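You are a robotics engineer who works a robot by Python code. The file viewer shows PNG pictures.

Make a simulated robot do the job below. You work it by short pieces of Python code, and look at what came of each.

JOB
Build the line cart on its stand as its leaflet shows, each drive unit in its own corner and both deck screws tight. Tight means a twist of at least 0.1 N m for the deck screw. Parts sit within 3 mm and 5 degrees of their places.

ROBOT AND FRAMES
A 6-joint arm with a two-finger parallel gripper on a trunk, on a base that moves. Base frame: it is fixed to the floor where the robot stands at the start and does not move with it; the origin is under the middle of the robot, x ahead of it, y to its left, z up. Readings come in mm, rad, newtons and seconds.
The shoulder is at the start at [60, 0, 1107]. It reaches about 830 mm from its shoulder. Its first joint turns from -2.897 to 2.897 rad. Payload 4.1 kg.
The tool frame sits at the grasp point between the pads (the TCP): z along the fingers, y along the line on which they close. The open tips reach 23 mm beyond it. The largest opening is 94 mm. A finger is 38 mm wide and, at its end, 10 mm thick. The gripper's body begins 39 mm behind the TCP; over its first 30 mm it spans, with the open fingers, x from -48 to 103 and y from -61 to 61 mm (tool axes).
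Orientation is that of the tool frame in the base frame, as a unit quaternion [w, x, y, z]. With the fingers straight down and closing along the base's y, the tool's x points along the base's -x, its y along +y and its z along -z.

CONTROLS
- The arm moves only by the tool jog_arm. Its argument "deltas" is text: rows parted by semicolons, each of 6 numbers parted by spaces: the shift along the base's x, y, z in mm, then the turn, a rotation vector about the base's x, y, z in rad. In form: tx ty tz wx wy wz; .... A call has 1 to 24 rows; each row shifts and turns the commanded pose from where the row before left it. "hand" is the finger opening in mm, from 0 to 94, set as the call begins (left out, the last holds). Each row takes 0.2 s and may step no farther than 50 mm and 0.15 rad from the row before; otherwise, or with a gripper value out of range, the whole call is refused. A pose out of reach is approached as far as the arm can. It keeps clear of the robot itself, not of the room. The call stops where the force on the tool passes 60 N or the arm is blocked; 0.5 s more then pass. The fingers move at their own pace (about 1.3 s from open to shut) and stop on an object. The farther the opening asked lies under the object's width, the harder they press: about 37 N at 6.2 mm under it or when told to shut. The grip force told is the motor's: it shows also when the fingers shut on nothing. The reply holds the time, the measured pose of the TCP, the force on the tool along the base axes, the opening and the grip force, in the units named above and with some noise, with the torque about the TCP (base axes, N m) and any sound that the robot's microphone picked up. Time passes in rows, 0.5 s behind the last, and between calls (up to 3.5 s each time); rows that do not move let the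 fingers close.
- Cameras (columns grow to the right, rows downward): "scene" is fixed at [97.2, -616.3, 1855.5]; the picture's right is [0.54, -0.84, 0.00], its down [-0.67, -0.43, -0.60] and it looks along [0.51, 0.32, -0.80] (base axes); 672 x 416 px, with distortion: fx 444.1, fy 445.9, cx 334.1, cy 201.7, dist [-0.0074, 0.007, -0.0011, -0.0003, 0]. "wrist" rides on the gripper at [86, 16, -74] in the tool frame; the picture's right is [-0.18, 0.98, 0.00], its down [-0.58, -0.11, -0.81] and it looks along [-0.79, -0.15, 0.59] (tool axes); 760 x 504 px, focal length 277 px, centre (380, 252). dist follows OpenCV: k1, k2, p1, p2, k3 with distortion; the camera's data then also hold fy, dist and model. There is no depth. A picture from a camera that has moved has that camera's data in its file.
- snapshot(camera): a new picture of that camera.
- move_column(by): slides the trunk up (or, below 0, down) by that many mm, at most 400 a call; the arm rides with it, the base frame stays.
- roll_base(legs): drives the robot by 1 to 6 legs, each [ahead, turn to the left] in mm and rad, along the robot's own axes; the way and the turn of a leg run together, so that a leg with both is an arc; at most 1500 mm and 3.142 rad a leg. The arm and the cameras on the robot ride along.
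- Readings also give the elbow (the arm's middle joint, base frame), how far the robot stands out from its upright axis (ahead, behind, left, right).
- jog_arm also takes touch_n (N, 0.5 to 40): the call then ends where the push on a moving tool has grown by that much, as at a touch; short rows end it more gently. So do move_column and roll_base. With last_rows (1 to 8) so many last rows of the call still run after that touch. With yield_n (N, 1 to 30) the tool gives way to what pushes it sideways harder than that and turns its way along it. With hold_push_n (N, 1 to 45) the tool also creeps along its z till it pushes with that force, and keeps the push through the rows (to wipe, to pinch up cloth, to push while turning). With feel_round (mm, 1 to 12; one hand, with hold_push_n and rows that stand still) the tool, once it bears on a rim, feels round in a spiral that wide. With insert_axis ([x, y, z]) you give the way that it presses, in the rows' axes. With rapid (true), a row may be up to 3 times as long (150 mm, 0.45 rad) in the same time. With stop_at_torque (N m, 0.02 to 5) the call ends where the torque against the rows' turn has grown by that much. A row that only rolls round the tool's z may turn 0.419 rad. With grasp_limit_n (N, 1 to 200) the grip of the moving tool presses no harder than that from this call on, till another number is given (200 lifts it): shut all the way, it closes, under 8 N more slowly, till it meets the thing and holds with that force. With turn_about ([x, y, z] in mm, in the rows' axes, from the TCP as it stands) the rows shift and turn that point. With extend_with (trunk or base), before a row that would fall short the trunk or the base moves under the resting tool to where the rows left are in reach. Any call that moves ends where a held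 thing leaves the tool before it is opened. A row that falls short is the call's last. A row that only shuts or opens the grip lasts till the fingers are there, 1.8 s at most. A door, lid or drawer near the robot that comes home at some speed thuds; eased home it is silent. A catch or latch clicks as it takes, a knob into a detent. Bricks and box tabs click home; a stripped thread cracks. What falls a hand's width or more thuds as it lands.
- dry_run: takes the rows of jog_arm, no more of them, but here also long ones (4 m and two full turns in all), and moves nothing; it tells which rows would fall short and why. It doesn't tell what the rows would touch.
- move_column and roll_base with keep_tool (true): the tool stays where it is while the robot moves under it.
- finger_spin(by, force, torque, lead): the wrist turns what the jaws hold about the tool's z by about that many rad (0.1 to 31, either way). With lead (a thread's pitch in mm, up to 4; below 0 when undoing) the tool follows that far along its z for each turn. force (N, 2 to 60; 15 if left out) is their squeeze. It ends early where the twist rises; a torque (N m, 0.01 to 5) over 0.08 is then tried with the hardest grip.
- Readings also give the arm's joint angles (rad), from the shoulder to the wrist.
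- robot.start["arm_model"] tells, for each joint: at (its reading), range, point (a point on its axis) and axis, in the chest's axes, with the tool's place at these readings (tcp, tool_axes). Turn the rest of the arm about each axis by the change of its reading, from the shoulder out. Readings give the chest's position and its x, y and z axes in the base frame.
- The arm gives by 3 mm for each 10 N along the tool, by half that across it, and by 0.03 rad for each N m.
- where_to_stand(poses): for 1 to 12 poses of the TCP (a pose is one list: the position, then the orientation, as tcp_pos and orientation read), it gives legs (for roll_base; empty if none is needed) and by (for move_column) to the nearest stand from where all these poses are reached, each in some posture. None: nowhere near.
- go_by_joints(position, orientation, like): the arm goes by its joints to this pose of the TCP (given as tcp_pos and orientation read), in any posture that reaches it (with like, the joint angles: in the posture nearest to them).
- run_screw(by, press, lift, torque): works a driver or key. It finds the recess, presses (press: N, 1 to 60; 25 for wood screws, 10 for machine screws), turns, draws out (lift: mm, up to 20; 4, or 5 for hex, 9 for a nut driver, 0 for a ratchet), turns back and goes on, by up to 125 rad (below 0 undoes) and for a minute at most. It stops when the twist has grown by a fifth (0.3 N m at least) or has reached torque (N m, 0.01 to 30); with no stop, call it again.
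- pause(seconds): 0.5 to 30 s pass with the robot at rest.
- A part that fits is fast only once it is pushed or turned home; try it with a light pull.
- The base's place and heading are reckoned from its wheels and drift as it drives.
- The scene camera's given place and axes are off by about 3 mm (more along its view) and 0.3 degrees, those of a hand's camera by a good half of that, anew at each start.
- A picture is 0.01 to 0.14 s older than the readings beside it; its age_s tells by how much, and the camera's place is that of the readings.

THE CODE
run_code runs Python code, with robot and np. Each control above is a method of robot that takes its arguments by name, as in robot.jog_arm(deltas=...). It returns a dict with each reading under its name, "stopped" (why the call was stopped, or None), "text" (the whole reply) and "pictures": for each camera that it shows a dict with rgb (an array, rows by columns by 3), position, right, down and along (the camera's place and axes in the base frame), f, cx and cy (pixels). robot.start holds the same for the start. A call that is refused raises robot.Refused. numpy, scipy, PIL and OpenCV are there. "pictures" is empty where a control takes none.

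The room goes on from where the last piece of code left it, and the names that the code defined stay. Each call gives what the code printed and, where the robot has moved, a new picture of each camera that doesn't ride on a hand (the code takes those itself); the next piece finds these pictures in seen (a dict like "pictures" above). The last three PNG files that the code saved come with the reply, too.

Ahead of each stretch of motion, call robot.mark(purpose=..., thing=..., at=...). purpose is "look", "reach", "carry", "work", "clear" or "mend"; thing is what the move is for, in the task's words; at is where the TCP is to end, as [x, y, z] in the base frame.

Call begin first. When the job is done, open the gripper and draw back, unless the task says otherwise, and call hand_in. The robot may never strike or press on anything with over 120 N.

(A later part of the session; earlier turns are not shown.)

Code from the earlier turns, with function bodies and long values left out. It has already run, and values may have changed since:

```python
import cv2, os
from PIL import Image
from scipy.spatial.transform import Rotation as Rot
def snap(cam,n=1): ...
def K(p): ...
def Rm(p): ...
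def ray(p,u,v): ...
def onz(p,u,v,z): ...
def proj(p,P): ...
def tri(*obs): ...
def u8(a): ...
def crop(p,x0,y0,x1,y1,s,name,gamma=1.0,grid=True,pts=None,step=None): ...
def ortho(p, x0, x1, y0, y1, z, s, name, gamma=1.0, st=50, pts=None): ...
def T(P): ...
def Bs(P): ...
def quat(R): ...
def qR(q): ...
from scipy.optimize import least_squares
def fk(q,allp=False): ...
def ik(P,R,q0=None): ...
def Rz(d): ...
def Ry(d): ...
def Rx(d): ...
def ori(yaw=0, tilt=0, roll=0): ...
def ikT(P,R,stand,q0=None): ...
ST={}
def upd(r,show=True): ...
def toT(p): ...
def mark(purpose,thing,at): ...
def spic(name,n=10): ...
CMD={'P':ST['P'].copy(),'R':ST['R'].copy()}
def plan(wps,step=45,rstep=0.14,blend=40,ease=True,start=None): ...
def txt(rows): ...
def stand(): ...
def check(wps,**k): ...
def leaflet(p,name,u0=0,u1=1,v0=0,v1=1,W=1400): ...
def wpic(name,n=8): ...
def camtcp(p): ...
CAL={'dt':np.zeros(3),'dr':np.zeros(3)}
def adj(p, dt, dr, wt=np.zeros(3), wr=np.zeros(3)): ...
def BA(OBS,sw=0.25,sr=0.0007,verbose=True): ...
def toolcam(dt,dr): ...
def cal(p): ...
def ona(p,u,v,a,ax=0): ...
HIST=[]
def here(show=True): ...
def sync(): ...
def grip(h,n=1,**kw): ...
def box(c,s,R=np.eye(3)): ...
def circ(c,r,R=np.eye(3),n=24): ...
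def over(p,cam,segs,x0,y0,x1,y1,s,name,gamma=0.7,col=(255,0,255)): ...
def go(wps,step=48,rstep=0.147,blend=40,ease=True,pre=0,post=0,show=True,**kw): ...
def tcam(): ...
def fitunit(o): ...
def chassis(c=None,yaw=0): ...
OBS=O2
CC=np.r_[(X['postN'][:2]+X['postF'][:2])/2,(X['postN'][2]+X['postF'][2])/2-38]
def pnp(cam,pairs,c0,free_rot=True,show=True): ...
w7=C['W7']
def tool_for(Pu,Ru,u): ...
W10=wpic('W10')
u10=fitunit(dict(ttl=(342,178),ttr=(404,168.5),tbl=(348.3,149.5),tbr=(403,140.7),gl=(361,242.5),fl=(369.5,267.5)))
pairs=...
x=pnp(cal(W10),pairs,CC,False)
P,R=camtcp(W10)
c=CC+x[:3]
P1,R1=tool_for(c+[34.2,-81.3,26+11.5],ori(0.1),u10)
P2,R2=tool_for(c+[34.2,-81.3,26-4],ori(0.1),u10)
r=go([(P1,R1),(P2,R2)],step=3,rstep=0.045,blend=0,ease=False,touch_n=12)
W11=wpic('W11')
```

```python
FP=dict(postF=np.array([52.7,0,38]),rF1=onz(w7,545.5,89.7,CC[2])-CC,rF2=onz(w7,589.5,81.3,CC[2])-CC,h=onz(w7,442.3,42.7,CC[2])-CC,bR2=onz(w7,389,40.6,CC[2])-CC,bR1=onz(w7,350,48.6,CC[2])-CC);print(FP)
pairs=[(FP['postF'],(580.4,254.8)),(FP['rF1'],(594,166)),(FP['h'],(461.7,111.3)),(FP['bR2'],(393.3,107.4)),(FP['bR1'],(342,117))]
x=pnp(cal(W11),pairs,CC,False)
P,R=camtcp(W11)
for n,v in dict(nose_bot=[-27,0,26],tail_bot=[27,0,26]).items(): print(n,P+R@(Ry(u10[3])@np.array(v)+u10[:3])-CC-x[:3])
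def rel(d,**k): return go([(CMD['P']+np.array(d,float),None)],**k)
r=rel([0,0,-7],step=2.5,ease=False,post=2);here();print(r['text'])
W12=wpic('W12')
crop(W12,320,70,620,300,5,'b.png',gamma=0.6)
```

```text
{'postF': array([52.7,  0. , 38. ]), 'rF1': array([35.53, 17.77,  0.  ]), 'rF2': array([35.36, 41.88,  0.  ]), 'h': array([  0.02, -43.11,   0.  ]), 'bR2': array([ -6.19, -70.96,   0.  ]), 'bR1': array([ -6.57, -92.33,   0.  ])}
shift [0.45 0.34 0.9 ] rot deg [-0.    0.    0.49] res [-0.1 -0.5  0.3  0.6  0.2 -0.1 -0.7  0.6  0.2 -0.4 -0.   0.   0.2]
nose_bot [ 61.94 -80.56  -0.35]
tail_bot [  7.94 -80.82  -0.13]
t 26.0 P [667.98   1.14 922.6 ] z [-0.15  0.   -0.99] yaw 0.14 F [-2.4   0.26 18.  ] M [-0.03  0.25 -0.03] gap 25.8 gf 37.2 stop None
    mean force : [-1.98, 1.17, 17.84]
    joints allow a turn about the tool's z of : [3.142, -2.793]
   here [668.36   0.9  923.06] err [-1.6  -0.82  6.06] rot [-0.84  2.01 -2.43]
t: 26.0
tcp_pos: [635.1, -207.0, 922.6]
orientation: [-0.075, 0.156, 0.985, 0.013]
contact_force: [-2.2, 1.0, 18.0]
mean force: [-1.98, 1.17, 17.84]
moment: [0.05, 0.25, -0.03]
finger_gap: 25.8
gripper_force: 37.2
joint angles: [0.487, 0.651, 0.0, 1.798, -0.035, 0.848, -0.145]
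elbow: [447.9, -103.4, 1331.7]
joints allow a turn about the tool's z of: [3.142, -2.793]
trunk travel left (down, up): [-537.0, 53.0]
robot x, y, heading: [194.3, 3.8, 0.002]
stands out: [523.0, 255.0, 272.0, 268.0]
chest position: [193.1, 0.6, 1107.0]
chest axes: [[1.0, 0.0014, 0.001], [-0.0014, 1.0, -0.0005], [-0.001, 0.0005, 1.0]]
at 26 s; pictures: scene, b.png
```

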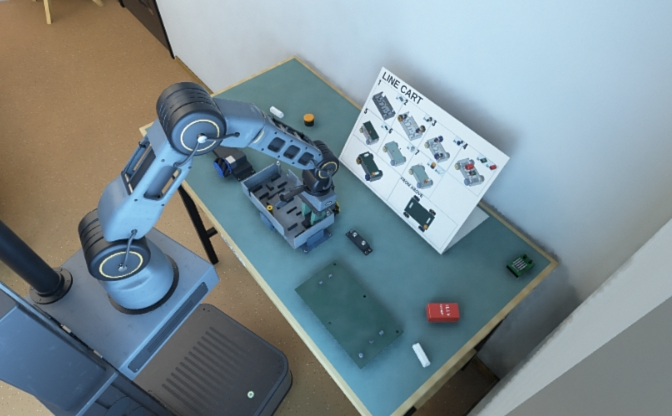

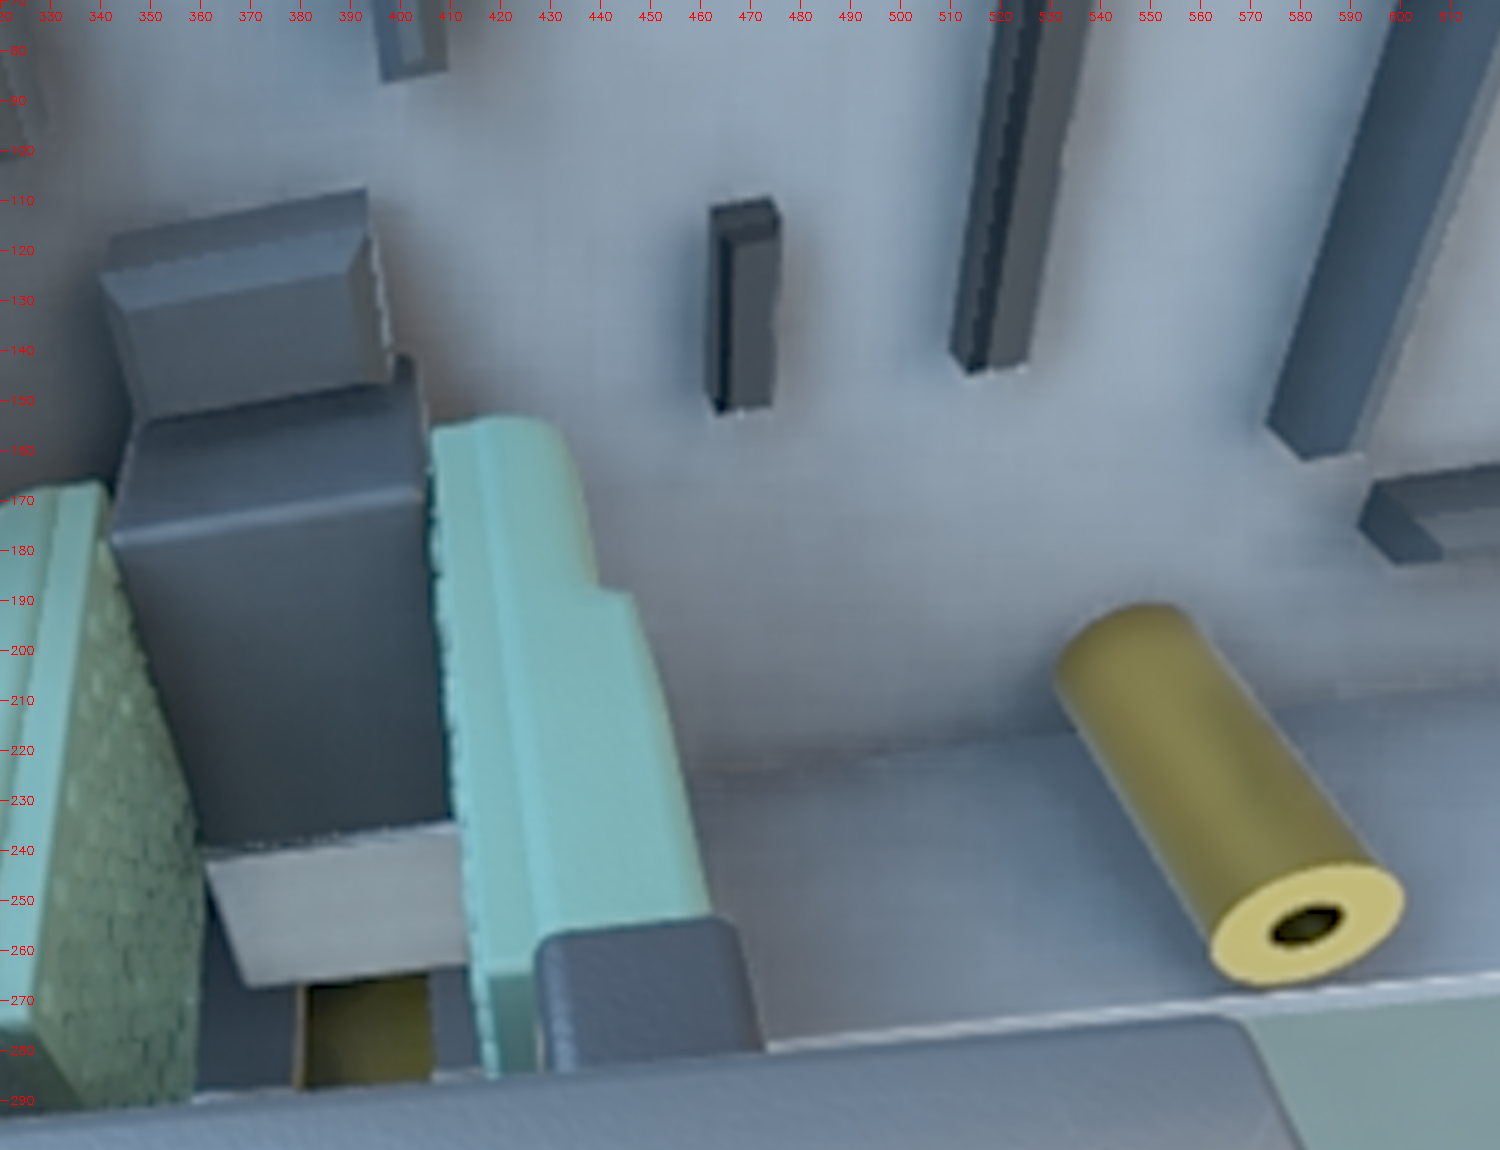

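```python
r=rel([0,0,8.5],step=4,ease=False,post=2);here()
W13=wpic('W13')
o1=crop(W12,320,70,620,300,2.7,'b.png',gamma=0.6);o2=crop(W13,320,70,620,300,2.7,'b.png',gamma=0.6);Image.fromarray(np.hstack([o1,o2])).save('b.png')
def track(p1,p2,u,v,h=14,s=12):
    a=p1['rgb'][v-h:v+h,u-h:u+h].astype(np.float32);b=p2['rgb'][v-h-s:v+h+s,u-h-s:u+h+s].astype(np.float32)
    a=cv2.resize(a,None,fx=4,fy=4,interpolation=cv2.INTER_CUBIC);b=cv2.resize(b,None,fx=4,fy=4,interpolation=cv2.INTER_CUBIC)
    m=cv2.matchTemplate(b,a,cv2.TM_CCOEFF_NORMED);_,mx,_,l=cv2.minMaxLoc(m);return np.array(l)/4-s,round(mx,3)
print('post',track(W12,W13,580,255),'hdr',track(W12,W13,468,115),'unit',track(W12,W13,366,245))
```

```text
t 27.1 P [667.89   1.11 923.  ] z [-0.15  0.   -0.99] yaw 0.13 F [-0.45 -0.57 -3.1 ] M [-0.05  0.03 -0.02] gap 25.8 gf 36.7 stop None
    mean force : [-0.02, 0.08, -1.72]
    joints allow a turn about the tool's z of : [3.142, -2.793]
   here [669.56   1.16 923.57] err [-0.41 -0.57 -1.93] rot [-1.06 -0.86  0.02]
post (array([-0.75, -0.75]), 0.992) hdr (array([-0.25, -0.25]), 0.998) unit (array([0., 0.]), 1.0)
at 27 s; pictures: scene, b.png
```

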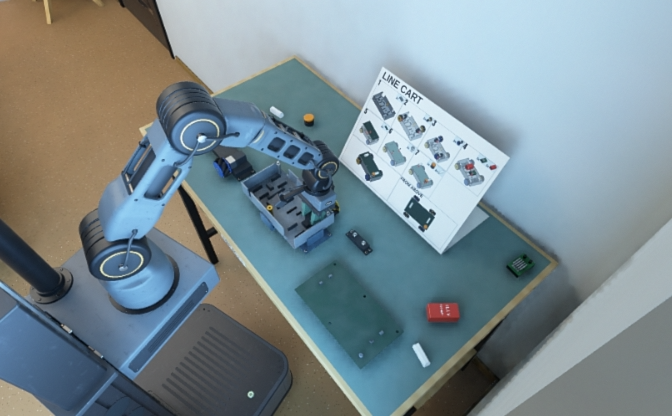

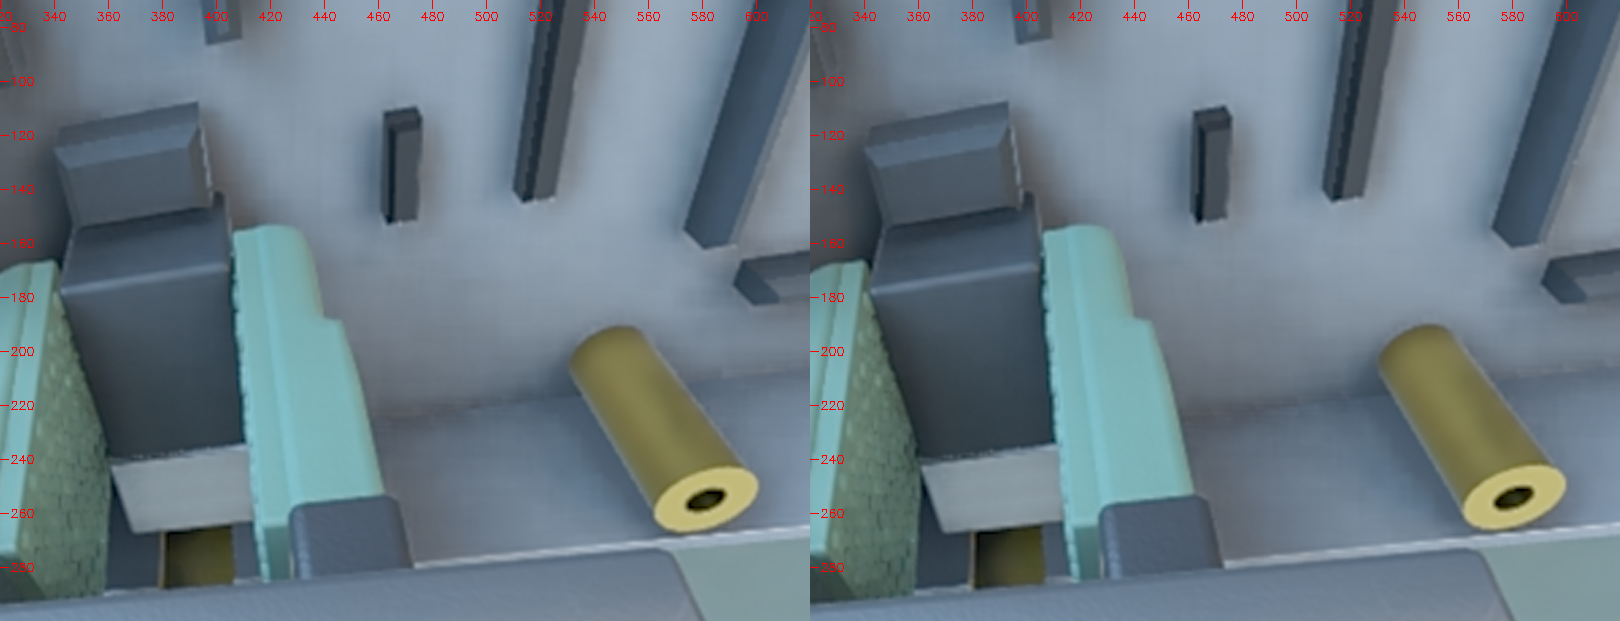

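```python
r=rel([0,0,2.5],step=4,ease=False,post=2);here()
W14=wpic('W14')
print('post',track(W12,W14,580,255),'hdr',track(W12,W14,468,115),'blk',track(W12,W14,385,120),'unit',track(W12,W14,366,245))
c=cal(W12)
for P in (FP['postF'],FP['h'],FP['bR2']+[0,0,10]): print(proj(c,CC+P-[0,0,2.9])-proj(c,CC+P))
```

```text
t 27.8 P [667.57   1.74 926.2 ] z [-0.15 -0.   -0.99] yaw 0.38 F [ 0.98 -0.1  -2.1 ] M [0.01 0.03 0.01] gap 25.8 gf 37.5 stop None
    mean force : [0.2, -0.22, -1.63]
    joints allow a turn about the tool's z of : [3.142, -2.793]
   here [668.47   1.7  926.13] err [-1.5  -0.03 -1.87] rot [-0.15 -0.42  1.04]
post (array([-3.75, -5.  ]), 0.994) hdr (array([-1.5 , -2.25]), 0.996) blk (array([ 0.  , -2.25]), 0.986) unit (array([0., 0.]), 0.998)
[-3.22 -4.82]
[-1.26 -2.44]
[-0.05 -2.7 ]
at 28 s; pictures: scene
```

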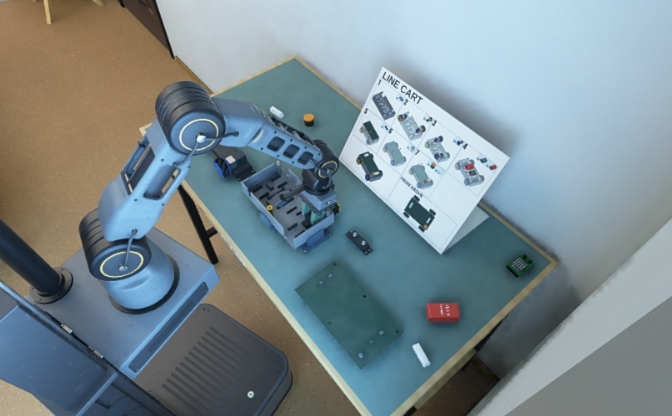

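```python
r=rel([0,0,-16],step=4,ease=False,post=2);here();print(r['text'])
W15=wpic('W15')
print('post',track(W12,W15,580,255),'hdr',track(W12,W15,468,115),'blk',track(W12,W15,385,120),'unit',track(W12,W15,366,245),track(W12,W15,350,178,h=8))
```

```text
t 29.1 P [668.08   2.75 923.6 ] z [-0.15 -0.   -0.99] yaw 0.27 F [-5.97  1.52 29.2 ] M [-0.02  0.11 -0.02] gap 25.8 gf 36.9 stop None
    mean force : [-4.44, 2.67, 29.52]
    joints allow a turn about the tool's z of : [3.142, -2.793]
   here [669.08   1.06 923.32] err [-0.88 -0.67 11.32] rot [ 0.14 -5.7  -0.12]
t: 29.1
tcp_pos: [635.7, -205.5, 923.6]
orientation: [-0.073, 0.155, 0.985, 0.011]
contact_force: [-5.2, 3.3, 29.2]
mean force: [-4.44, 2.67, 29.52]
moment: [0.01, 0.11, -0.02]
finger_gap: 25.8
gripper_force: 36.9
joint angles: [0.487, 0.651, 0.0, 1.798, -0.035, 0.84, -0.147]
elbow: [447.4, -103.2, 1333.9]
joints allow a turn about the tool's z of: [3.142, -2.793]
trunk travel left (down, up): [-537.0, 53.0]
robot x, y, heading: [194.3, 3.8, 0.002]
stands out: [521.0, 255.0, 273.0, 268.0]
chest position: [191.7, 0.3, 1107.2]
chest axes: [[1.0, 0.0013, 0.0019], [-0.0013, 1.0, -0.001], [-0.0019, 0.001, 1.0]]
post (array([0.25, 0.25]), 0.993) hdr (array([0.5, 0. ]), 0.997) blk (array([ 0.25, -0.25]), 0.985) unit (array([0.  , 0.25]), 0.997) (array([0. , 0.5]), 0.99)
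at 29 s; pictures: scene
```

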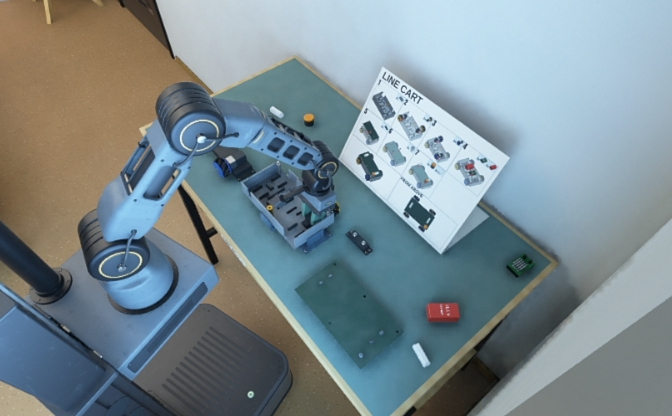

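```python
def trim(k=0.5,show=True):
    P,R=here(show);Pm=0.6*P+0.4*ST['P']
    CMD['P']=CMD['P']+k*(Pm-CMD['P'])
    CMD['R']=Rot.from_rotvec(0.7*k*Rot.from_matrix(R@CMD['R'].T).as_rotvec()).as_matrix()@CMD['R']
    return Pm
mark('clear','yellow drive unit',[668,1,975])
rel([0,0,10.5],step=6,ease=False)
grip(33)
W16=wpic('W16')
G=np.array([623.5,533.9,919.3])
go([(CMD['P']+[0,0,45],None)],step=25,ease=False);trim(0.8)
W17=wpic('W17')
mark('reach','second yellow drive unit',G)
go([([655,80,995],ori(0)),([625,480,995],ori(0)),([623.5,533.9,965],ori(0))],hand=46);trim()
W18=wpic('W18')
over(W17,cal(W17),chassis()+box(CC+[34.2,-81.3,13],[54,26,26]),260,0,700,300,3,'a.png')
over(W18,cal(W18),box([619.7,533.9,895],[54,26,26])+box([619.7,458.6,895],[54,26,26]),100,0,520,300,3.6,'b.png')
```

```text
t 29.9 P [668.08   2.75 923.6 ] z [-0.15  0.   -0.99] yaw 0.03 F [-1.45  0.58  1.9 ] M [-0.1  -0.09 -0.03] gap 25.8 gf 37.0 stop None
    joints allow a turn about the tool's z of : [3.142, -2.793]
t 30.7 P [667.36   2.4  922.2 ] z [-0.15  0.   -0.99] yaw 0.15 F [-3.05  3.53  3.6 ] M [-0.08 -0.02 -0.03] gap 31.9 gf 0.0 stop None
    mean force : [-1.24, 2.05, 3.17]
    joints allow a turn about the tool's z of : [3.142, -2.793]
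t 31.7 P [667.48   2.34 966.3 ] z [-0.15  0.   -0.99] yaw 0.13 F [ 1.26 -0.95  0.  ] M [-0.03  0.03  0.  ] gap 32.7 gf 0.0 stop None
    joints allow a turn about the tool's z of : [3.142, -2.793]
   here [667.86   3.45 965.99] err [-2.11  1.73 -1.51] rot [ 5.81  1.71 -1.86]
t 34.7 P [623.   532.57 966.2 ] z [ 0. -0. -1.] yaw -0.49 F [-0.63  0.    0.1 ] M [-0.03 -0.01 -0.01] gap 45.6 gf 0.0 stop None
    joints allow a turn about the tool's z of : [2.094, -3.84]
   here [624.25 532.49 965.9 ] err [ 0.75 -1.41  0.9 ] rot [-2.84 -0.61 -6.51]
at 35 s; pictures: scene, a.png, b.png
```

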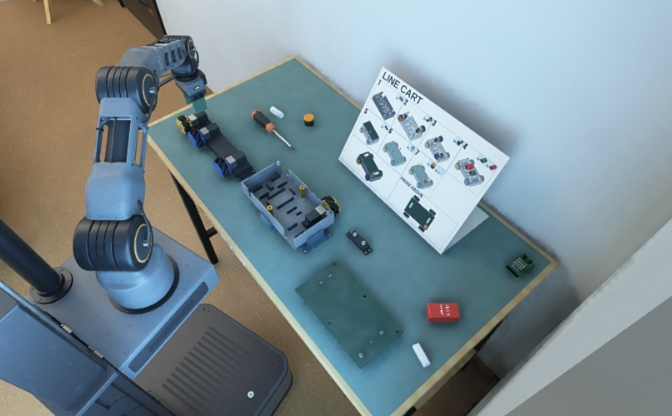

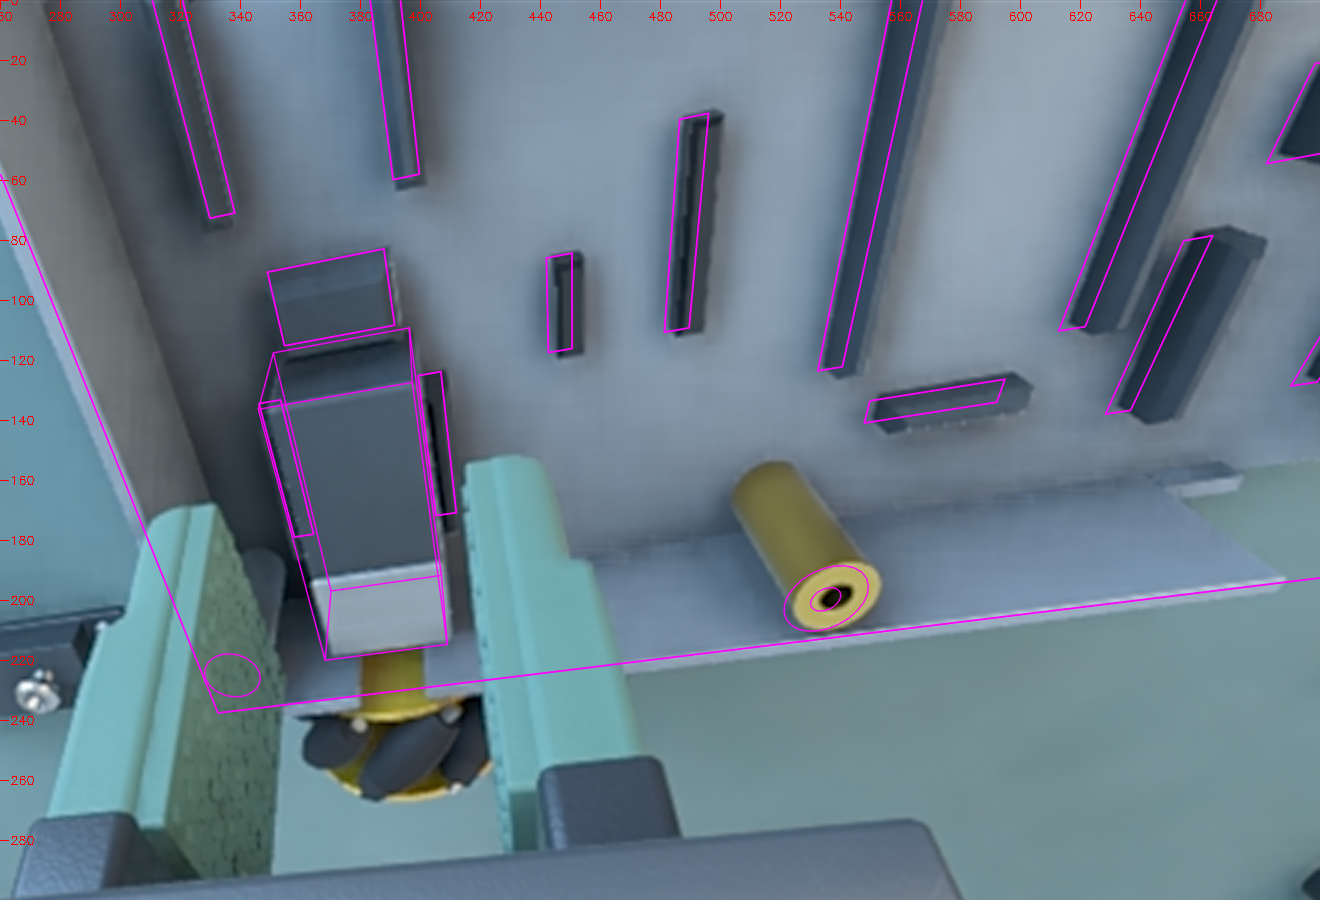

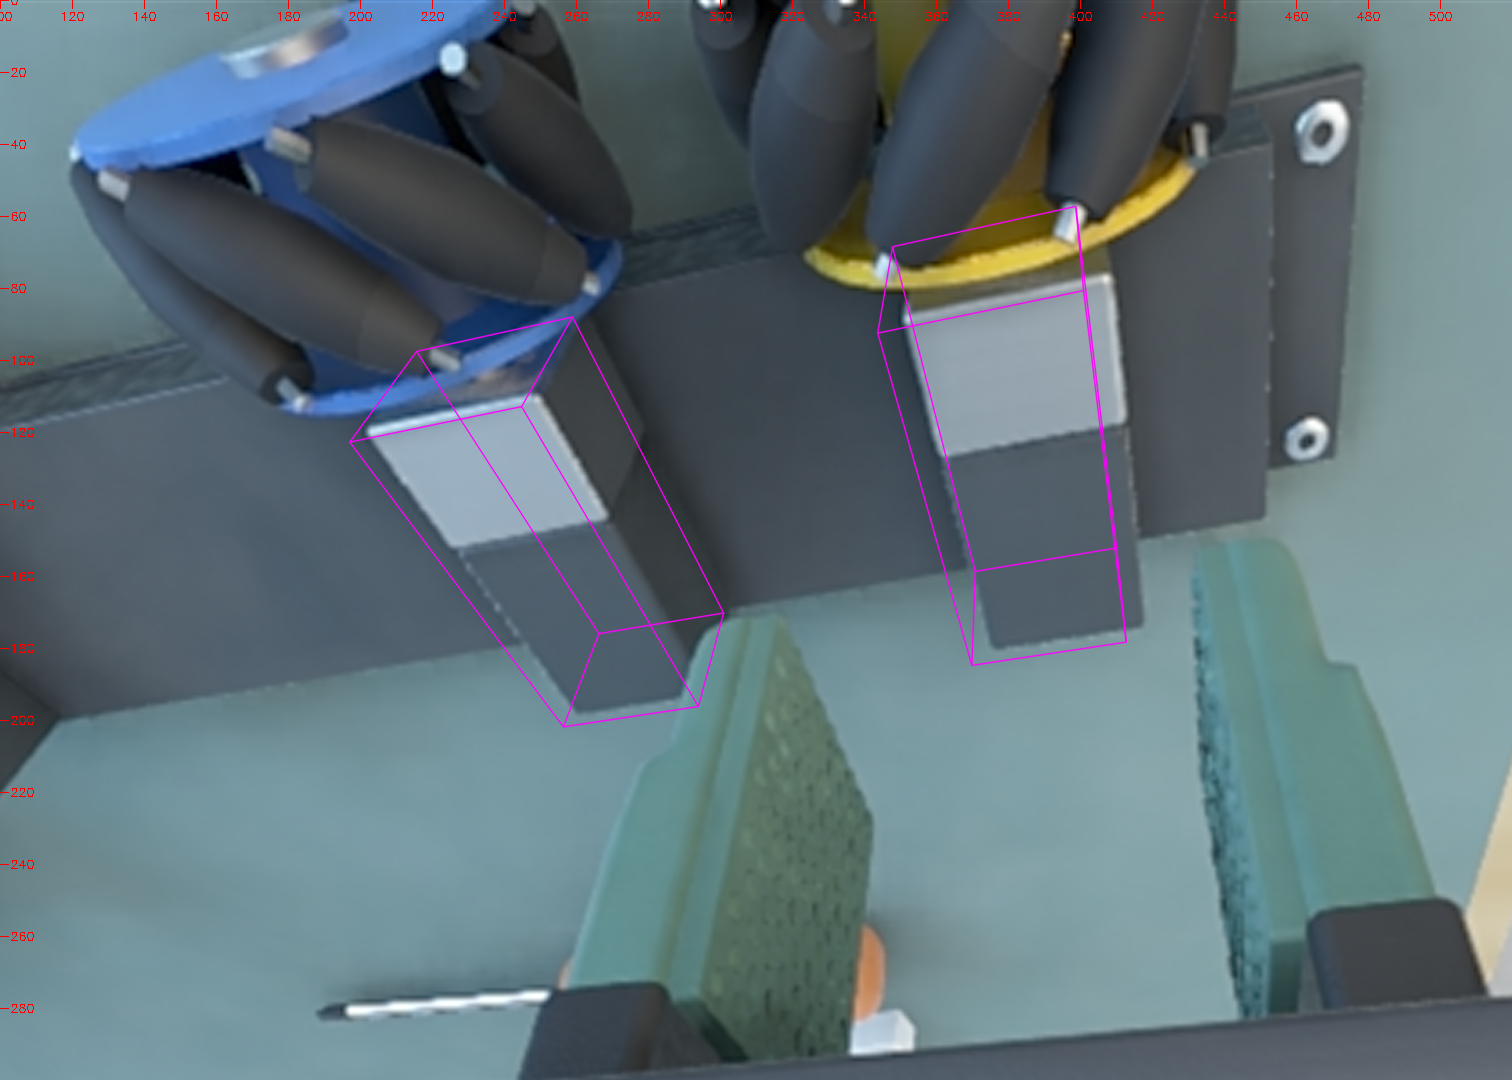

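```python
OBS['u1gr']['W18']=(361.3,127.2);OBS['u1gl']['W18']=(413.5,117.3)
OBS['u2gr']['W18']=(225.3,152.3);OBS['u2gl']['W18']=(269.3,143.8)
OBS['u1fr']={'W4':(168.6,200.8),'W18':(350.8,87.7)};OBS['u1fl']={'W4':(137,206.2),'W18':(409,76.3)}
OBS['u2fr']={'W4':(269,184.7),'W18':(201.8,119)};OBS['u2fl']={'W4':(233.3,191),'W18':(250,109.3),'W5':(241.3,271.3)}
OBS['u1tr']={'W4':(92.2,129.6),'W18':(375,180.5),'W1':(687.5,202.8)};OBS['u1tl']={'W4':(54.8,137),'W18':(417.7,173.7)}
dt,dr,C,X=BA(OBS,sw=0.6,sr=0.001,verbose=True)
CAL['dt'],CAL['dr']=dt,dr
print('fingers',[onz(tcam(),u,v,23) for u,v in [(497,141.5),(485.5,208),(263,179.3),(299,233)]])
u7=fitunit(dict(ttl=(341.5,179),ttr=(404,169.5),tbl=(345.5,142.5),tbr=(401,133.5),gl=(361,235.5),fl=(368.5,257)))
print(np.array([h[1].T@(h[0]-h[2]) for h in HIST]).mean(0),np.array([h[0]-h[2] for h in HIST]).std(0))
```

```text
dt [-0.33 -1.54 -0.2 ] dr [ 0.11 -1.11 -4.08] sd [0.41 0.46 1.76 1.21 1.56 1.59]
S0 [-0.06  0.36 -1.59 -0.14 -2.84  1.99]
W1 [ 0.08  0.14  0.55  0.23 -0.6   0.47]
W18 [ 0.28 -0.18  0.11 -0.12 -0.17  0.34]
W2 [ 0.47 -0.07 -0.25  0.11 -0.06 -0.47]
W3 [-0.72 -0.25 -0.27 -0.64  0.65 -0.16]
W4 [-0.62  0.67 -0.03  0.26  0.03  0.18]
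W5 [ 0.91 -0.24  0.37  0.15 -0.13 -0.15]
W7 [-0.36 -0.01 -0.42 -0.31  0.27  0.16]
postN [587.65  82.26 924.56] {'W1': [-0.1, -0.0], 'W2': [-0.0, 0.0], 'W3': [0.0, 0.0], 'S0': [-0.0, 0.2]}
postF [692.5   81.85 925.8 ] {'W1': [-0.2, -0.3], 'W2': [0.2, -0.2], 'S0': [-0.2, -0.1], 'W7': [0.0, 0.3]}
sscrFR [679.6  -51.65 866.89] {'W1': [-0.0, -0.2], 'W2': [-0.0, 0.1], 'S0': [-0.0, -0.0]}
cNL [575.34 201.95 924.9 ] {'W1': [-0.1, 0.2], 'W3': [0.1, 0.0], 'W4': [-0.0, 0.0], 'S0': [0.1, 0.2]}
u4tr [646.51 296.62 906.32] {'W3': [-0.3, -0.3], 'W4': [0.0, 0.1], 'W1': [0.2, 0.2]}
u4tl [646.39 321.75 906.99] {'W3': [-0.3, -0.5], 'W4': [-0.1, 0.2], 'W1': [-0.1, 0.6]}
u4fr [592.7 295.4 906.2] {'W3': [0.6, 0.0], 'W4': [-0.1, -0.1], 'W1': [-0.2, 0.5]}
u4fl [592.3  321.99 907.11] {'W3': [-0.3, -0.1], 'W4': [-0.2, 0.5], 'W5': [0.2, -0.3]}
u4gr [611.84 296.07 906.75] {'W3': [0.0, 0.3], 'W4': [0.1, -0.2], 'W1': [0.2, -0.6]}
u4gl [612.03 322.11 906.96] {'W3': [-0.7, -0.3], 'W4': [0.3, -0.1], 'W1': [0.9, -0.2], 'W5': [-0.1, 0.1]}
u3gr [612.03 372.05 907.56] {'W4': [0.1, -0.3], 'W1': [-0.2, -0.4], 'W5': [-0.2, 0.4]}
u3gl [612.35 398.12 908.09] {'W4': [-0.2, 0.1], 'W1': [0.4, 0.2], 'W5': [0.3, -0.2]}
u2gr [611.25 447.92 907.58] {'W4': [0.1, 0.3], 'W1': [-0.4, -0.3], 'W18': [0.2, 0.1]}
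u2gl [611.05 473.89 907.35] {'W4': [0.2, -0.0], 'W1': [-0.2, -0.3], 'W5': [-0.2, 0.1], 'W18': [0.1, 0.0]}
u1gr [611.19 523.96 907.19] {'W4': [-0.1, -0.0], 'W1': [0.1, -0.2], 'W18': [-0.1, 0.0]}
u1gl [610.78 550.1  907.34] {'W4': [-0.3, -0.2], 'W1': [0.5, -0.0], 'W18': [-0.3, -0.2]}
rsN [596.93 263.23 866.65] {'W1': [0.1, 0.1], 'W3': [0.6, 0.0], 'W4': [0.0, -0.2], 'S0': [0.1, -0.4]}
rsF [642.65 264.06 866.62] {'W3': [0.6, 0.2], 'W4': [0.0, -0.2]}
pinL [693.24 193.56 924.98] {'W3': [0.1, 0.1], 'W2': [-0.2, -0.1]}
pinR [693.45 -28.9  924.51] {'W1': [-0.2, -0.3], 'W2': [0.0, 0.2], 'S0': [-0.0, 0.4]}
fwL [702.98 157.91 924.29] {'W2': [0.3, 0.5], 'W3': [-0.2, -0.1], 'W1': [0.1, 0.3], 'W7': [-0.1, -0.3]}
blkL [634.34 153.2  886.79] {'W2': [-0.5, -0.1], 'W3': [0.2, 0.3]}
ribF [676.43 100.46 886.45] {'W2': [0.2, 0.0], 'W3': [-0.1, -0.1]}
ribL [612.85 130.81 886.6 ] {'W2': [-0.1, -0.0], 'W3': [0.0, 0.1]}
scr1 [ 725.48 -100.43  882.98] {'W2': [0.0, -0.1], 'W1': [0.0, 0.3], 'S0': [0.1, -0.2], 'W7': [-0.0, -0.1]}
scr2 [ 725.41 -134.27  883.56] {'W2': [0.2, -0.4], 'W1': [-0.0, 0.5], 'S0': [0.0, -0.2], 'W7': [-0.0, 0.3]}
u3fr [592.83 371.99 907.7 ] {'W4': [0.0, -0.0], 'W5': [-0.0, 0.0]}
u3fl [593.27 398.27 908.44] {'W4': [-0.5, 0.1], 'W5': [0.4, -0.1]}
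blkR1 [633.36 -10.33 888.26] {'W2': [0.2, -0.1], 'W7': [-0.1, 0.1]}
blkR2 [634.17  10.92 886.49] {'W2': [-0.0, 0.0], 'W7': [0.0, -0.0]}
h [639.78  38.67 888.25] {'W2': [0.0, -0.0], 'W7': [-0.0, 0.0]}
e [655.21  13.81 888.95] {'W2': [-0.0, 0.0], 'W7': [0.0, -0.0]}
d [654.98 -17.88 889.97] {'W2': [-0.4, 0.2], 'W7': [0.1, -0.3]}
u1fr [592.14 523.96 907.55] {'W4': [0.3, 0.1], 'W18': [0.2, 0.1]}
u1fl [592.11 549.93 907.91] {'W4': [-0.2, -0.0], 'W18': [-0.1, -0.1]}
u2fr [592.47 448.09 907.36] {'W4': [0.1, 0.1], 'W18': [0.1, 0.0]}
u2fl [592.3  474.1  907.76] {'W4': [-0.0, -0.1], 'W18': [-0.3, -0.1], 'W5': [-0.4, -0.1]}
u1tr [645.36 524.19 907.32] {'W4': [0.2, 0.2], 'W18': [0.3, 0.1], 'W1': [-0.6, 0.5]}
u1tl [645.47 549.67 906.88] {'W4': [0.1, -0.0], 'W18': [0.1, 0.1]}
fingers [array([17.84, 47.87, 23.  ]), array([-18.31,  47.83,  23.  ]), array([ 17.43, -49.93,  23.  ]), array([-19.6 , -49.46,  23.  ])]
[-7.59 -0.71 12.5  -0.08] [ 0.2  0.2 -0.3  0.3  0.8 -0.2 -0.2 -0.4 -0.7 -0.3  0.2  0.4]
[-0.87 -0.17 -0.32] [0.92 0.77 0.52]
at 35 s; pictures: none, as the robot has not moved
```

```python
TC=np.array([85.7,16.1,-74.2])
CAL['dt']=np.array([-0.2,-0.8,0.7]);CAL['dr']=np.array([0.3,-1.2,-3.0])/1000
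print('fingers',[onz(tcam(),u,v,23) for u,v in [(497,141.5),(485.5,208),(263,179.3),(299,233)]])
u7=fitunit(dict(ttl=(341.5,179),ttr=(404,169.5),tbl=(345.5,142.5),tbr=(401,133.5),gl=(361,235.5),fl=(368.5,257)))
pairs=[([-7.7,-13,0],(361.3,127.2)),([-7.7,13,0],(413.5,117.3)),([-26.8,-13,0],(350.8,87.7)),([-26.8,13,0],(409,76.3)),([26.6,-12.5,0],(375,180.5)),([26.6,12.5,0],(417.7,173.7))]
c0=np.array([619,536,907.]);x=pnp(cal(W18),pairs,c0,False)
P,R=camtcp(W18);U=c0+x[:3];print(U,U-P,CMD['P'])
G=CMD['P']+(U-P)+[4,0,11.3];print(G)
go([(G+[0,0,22],ori(0.1)),(G,None)],step=20,blend=10);trim()
W19=wpic('W19')
grip(0);here()
W20=wpic('W20')
crop(W20,280,0,500,300,4.5,'a.png',gamma=0.7)
```

```text
fingers [array([17.91, 48.18, 23.  ]), array([-17.99,  48.11,  23.  ]), array([ 17.6 , -48.92,  23.  ]), array([-19.18, -48.5 ,  23.  ])]
[-7.95 -0.17 13.18 -0.09] [ 0.1  0.2 -0.3  0.3  0.8 -0.1 -0.2 -0.5 -0.6 -0.3  0.3  0.4]
shift [-0.27  1.73 -1.26] rot deg [-0.    0.   -0.11] res [ 0.1  0.  -0.6  0.6  0.4 -0.2 -0.2 -0.6  0.8 -0.1 -0.3  0.5 -0.   0.  -0.1]
[618.73 537.73 905.74] [ -5.03   5.14 -59.95] [623.63 533.21 965.51]
[622.6  538.35 916.85]
t 35.8 P [621.85 537.03 916.  ] z [ 0.  0. -1.] yaw -0.15 F [-0.25 -0.19 -0.5 ] M [0.03 0.02 0.02] gap 45.6 gf 0.1 stop None
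    joints allow a turn about the tool's z of : [2.094, -3.84]
   here [622.36 538.17 916.55] err [-0.24 -0.18 -0.31] rot [-1.44 -2.66  1.97]
t 36.8 P [621.89 537.25 916.2 ] z [ 0.  0. -1.] yaw -0.15 F [-0.03 -0.54  0.7 ] M [ 0.02  0.05 -0.02] gap 25.9 gf 37.0 stop None
    mean force : [-0.06, -0.18, 0.18]
    joints allow a turn about the tool's z of : [2.094, -3.84]
   here [622.43 538.32 916.65] err [0.05 0.29 0.06] rot [-0.72 -1.78  1.44]
at 37 s; pictures: scene, a.png
```

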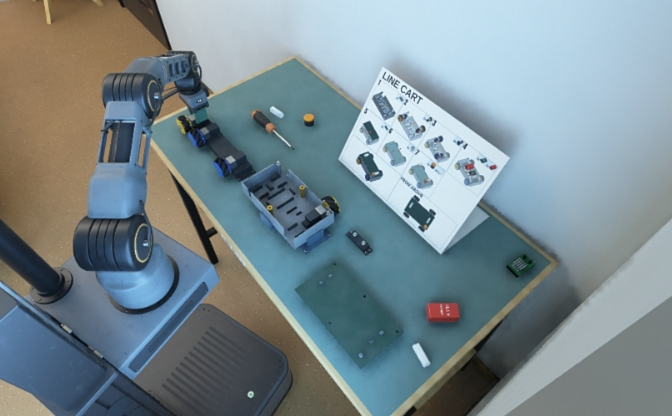

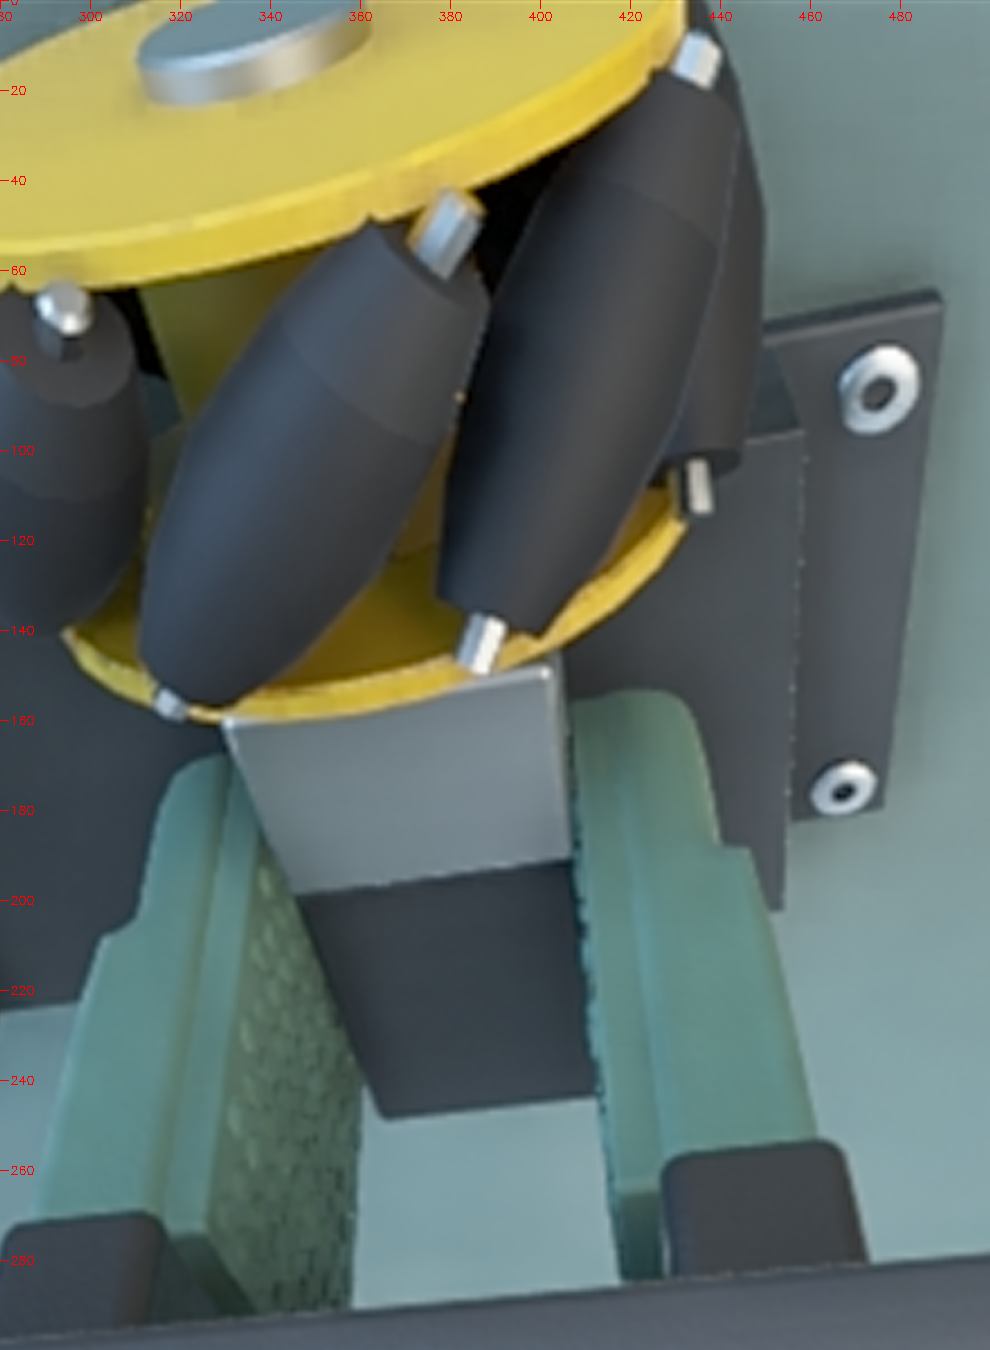

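```python
def fitpart(pairs,R0,x0,show=True):
    def f(x):
        R=Ry(x[3])@R0;return np.concatenate([proj(tcam(),R@np.array(P,float)+x[:3])-uv for P,uv in pairs]+[[x[3]*0.5]])
    s=least_squares(f,list(x0)+[0])
    if show: print(s.x,np.round(s.fun,1))
    return s.x
u20=fitpart([([-7.7,-13,0],(345.3,198.7)),([-7.7,13,0],(406.3,190.8)),([-26.8,-13,0],(329,160)),([-26.8,13,0],(402.8,147.7)),([26.6,-12.3,0],(364.3,249))],np.diag([-1.,1,-1]),[4,0,11])
T0=np.array([CC[0]-33.2+u20[0],CC[1]+81.4,CC[2]+26+u20[2]]);print(T0)
mark('carry','second yellow drive unit',T0)
go([(CMD['P']+[0,0,75],None),([615,300,1003],ori(0.1)),([T0[0],T0[1]+15,1000],None),([T0[0],T0[1],985],None)],blend=30);trim()
W21=wpic('W21')
over(W21,cal(W21),chassis(),0,0,520,320,3,'a.png')
crop(W21,100,30,400,300,5,'b.png',gamma=0.7)
print(track(W20,W21,400,152,h=8),track(W20,W21,370,245,h=8))
```

```text
[ 2.53 -0.52 11.33 -0.53] [-0.8  0.5  1.2 -0.4  0.3 -0.2 -1.1  0.2  0.6 -0.2 -0.3]
[609.4  163.48 924.64]
t 39.5 P [609.27 162.58 983.4 ] z [ 0.  0. -1.] yaw -0.15 F [ 0.34 -0.73 -1.5 ] M [-0.03 -0.02  0.  ] gap 25.8 gf 36.9 stop None
    joints allow a turn about the tool's z of : [2.793, -3.142]
   here [609.29 161.51 982.88] err [-0.1  -1.96 -2.12] rot [-0.71 -0.73  1.38]
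(array([0.25, 0.  ]), 0.978) (array([0.25, 0.  ]), 0.99)
at 39 s; pictures: scene, a.png, b.png
```

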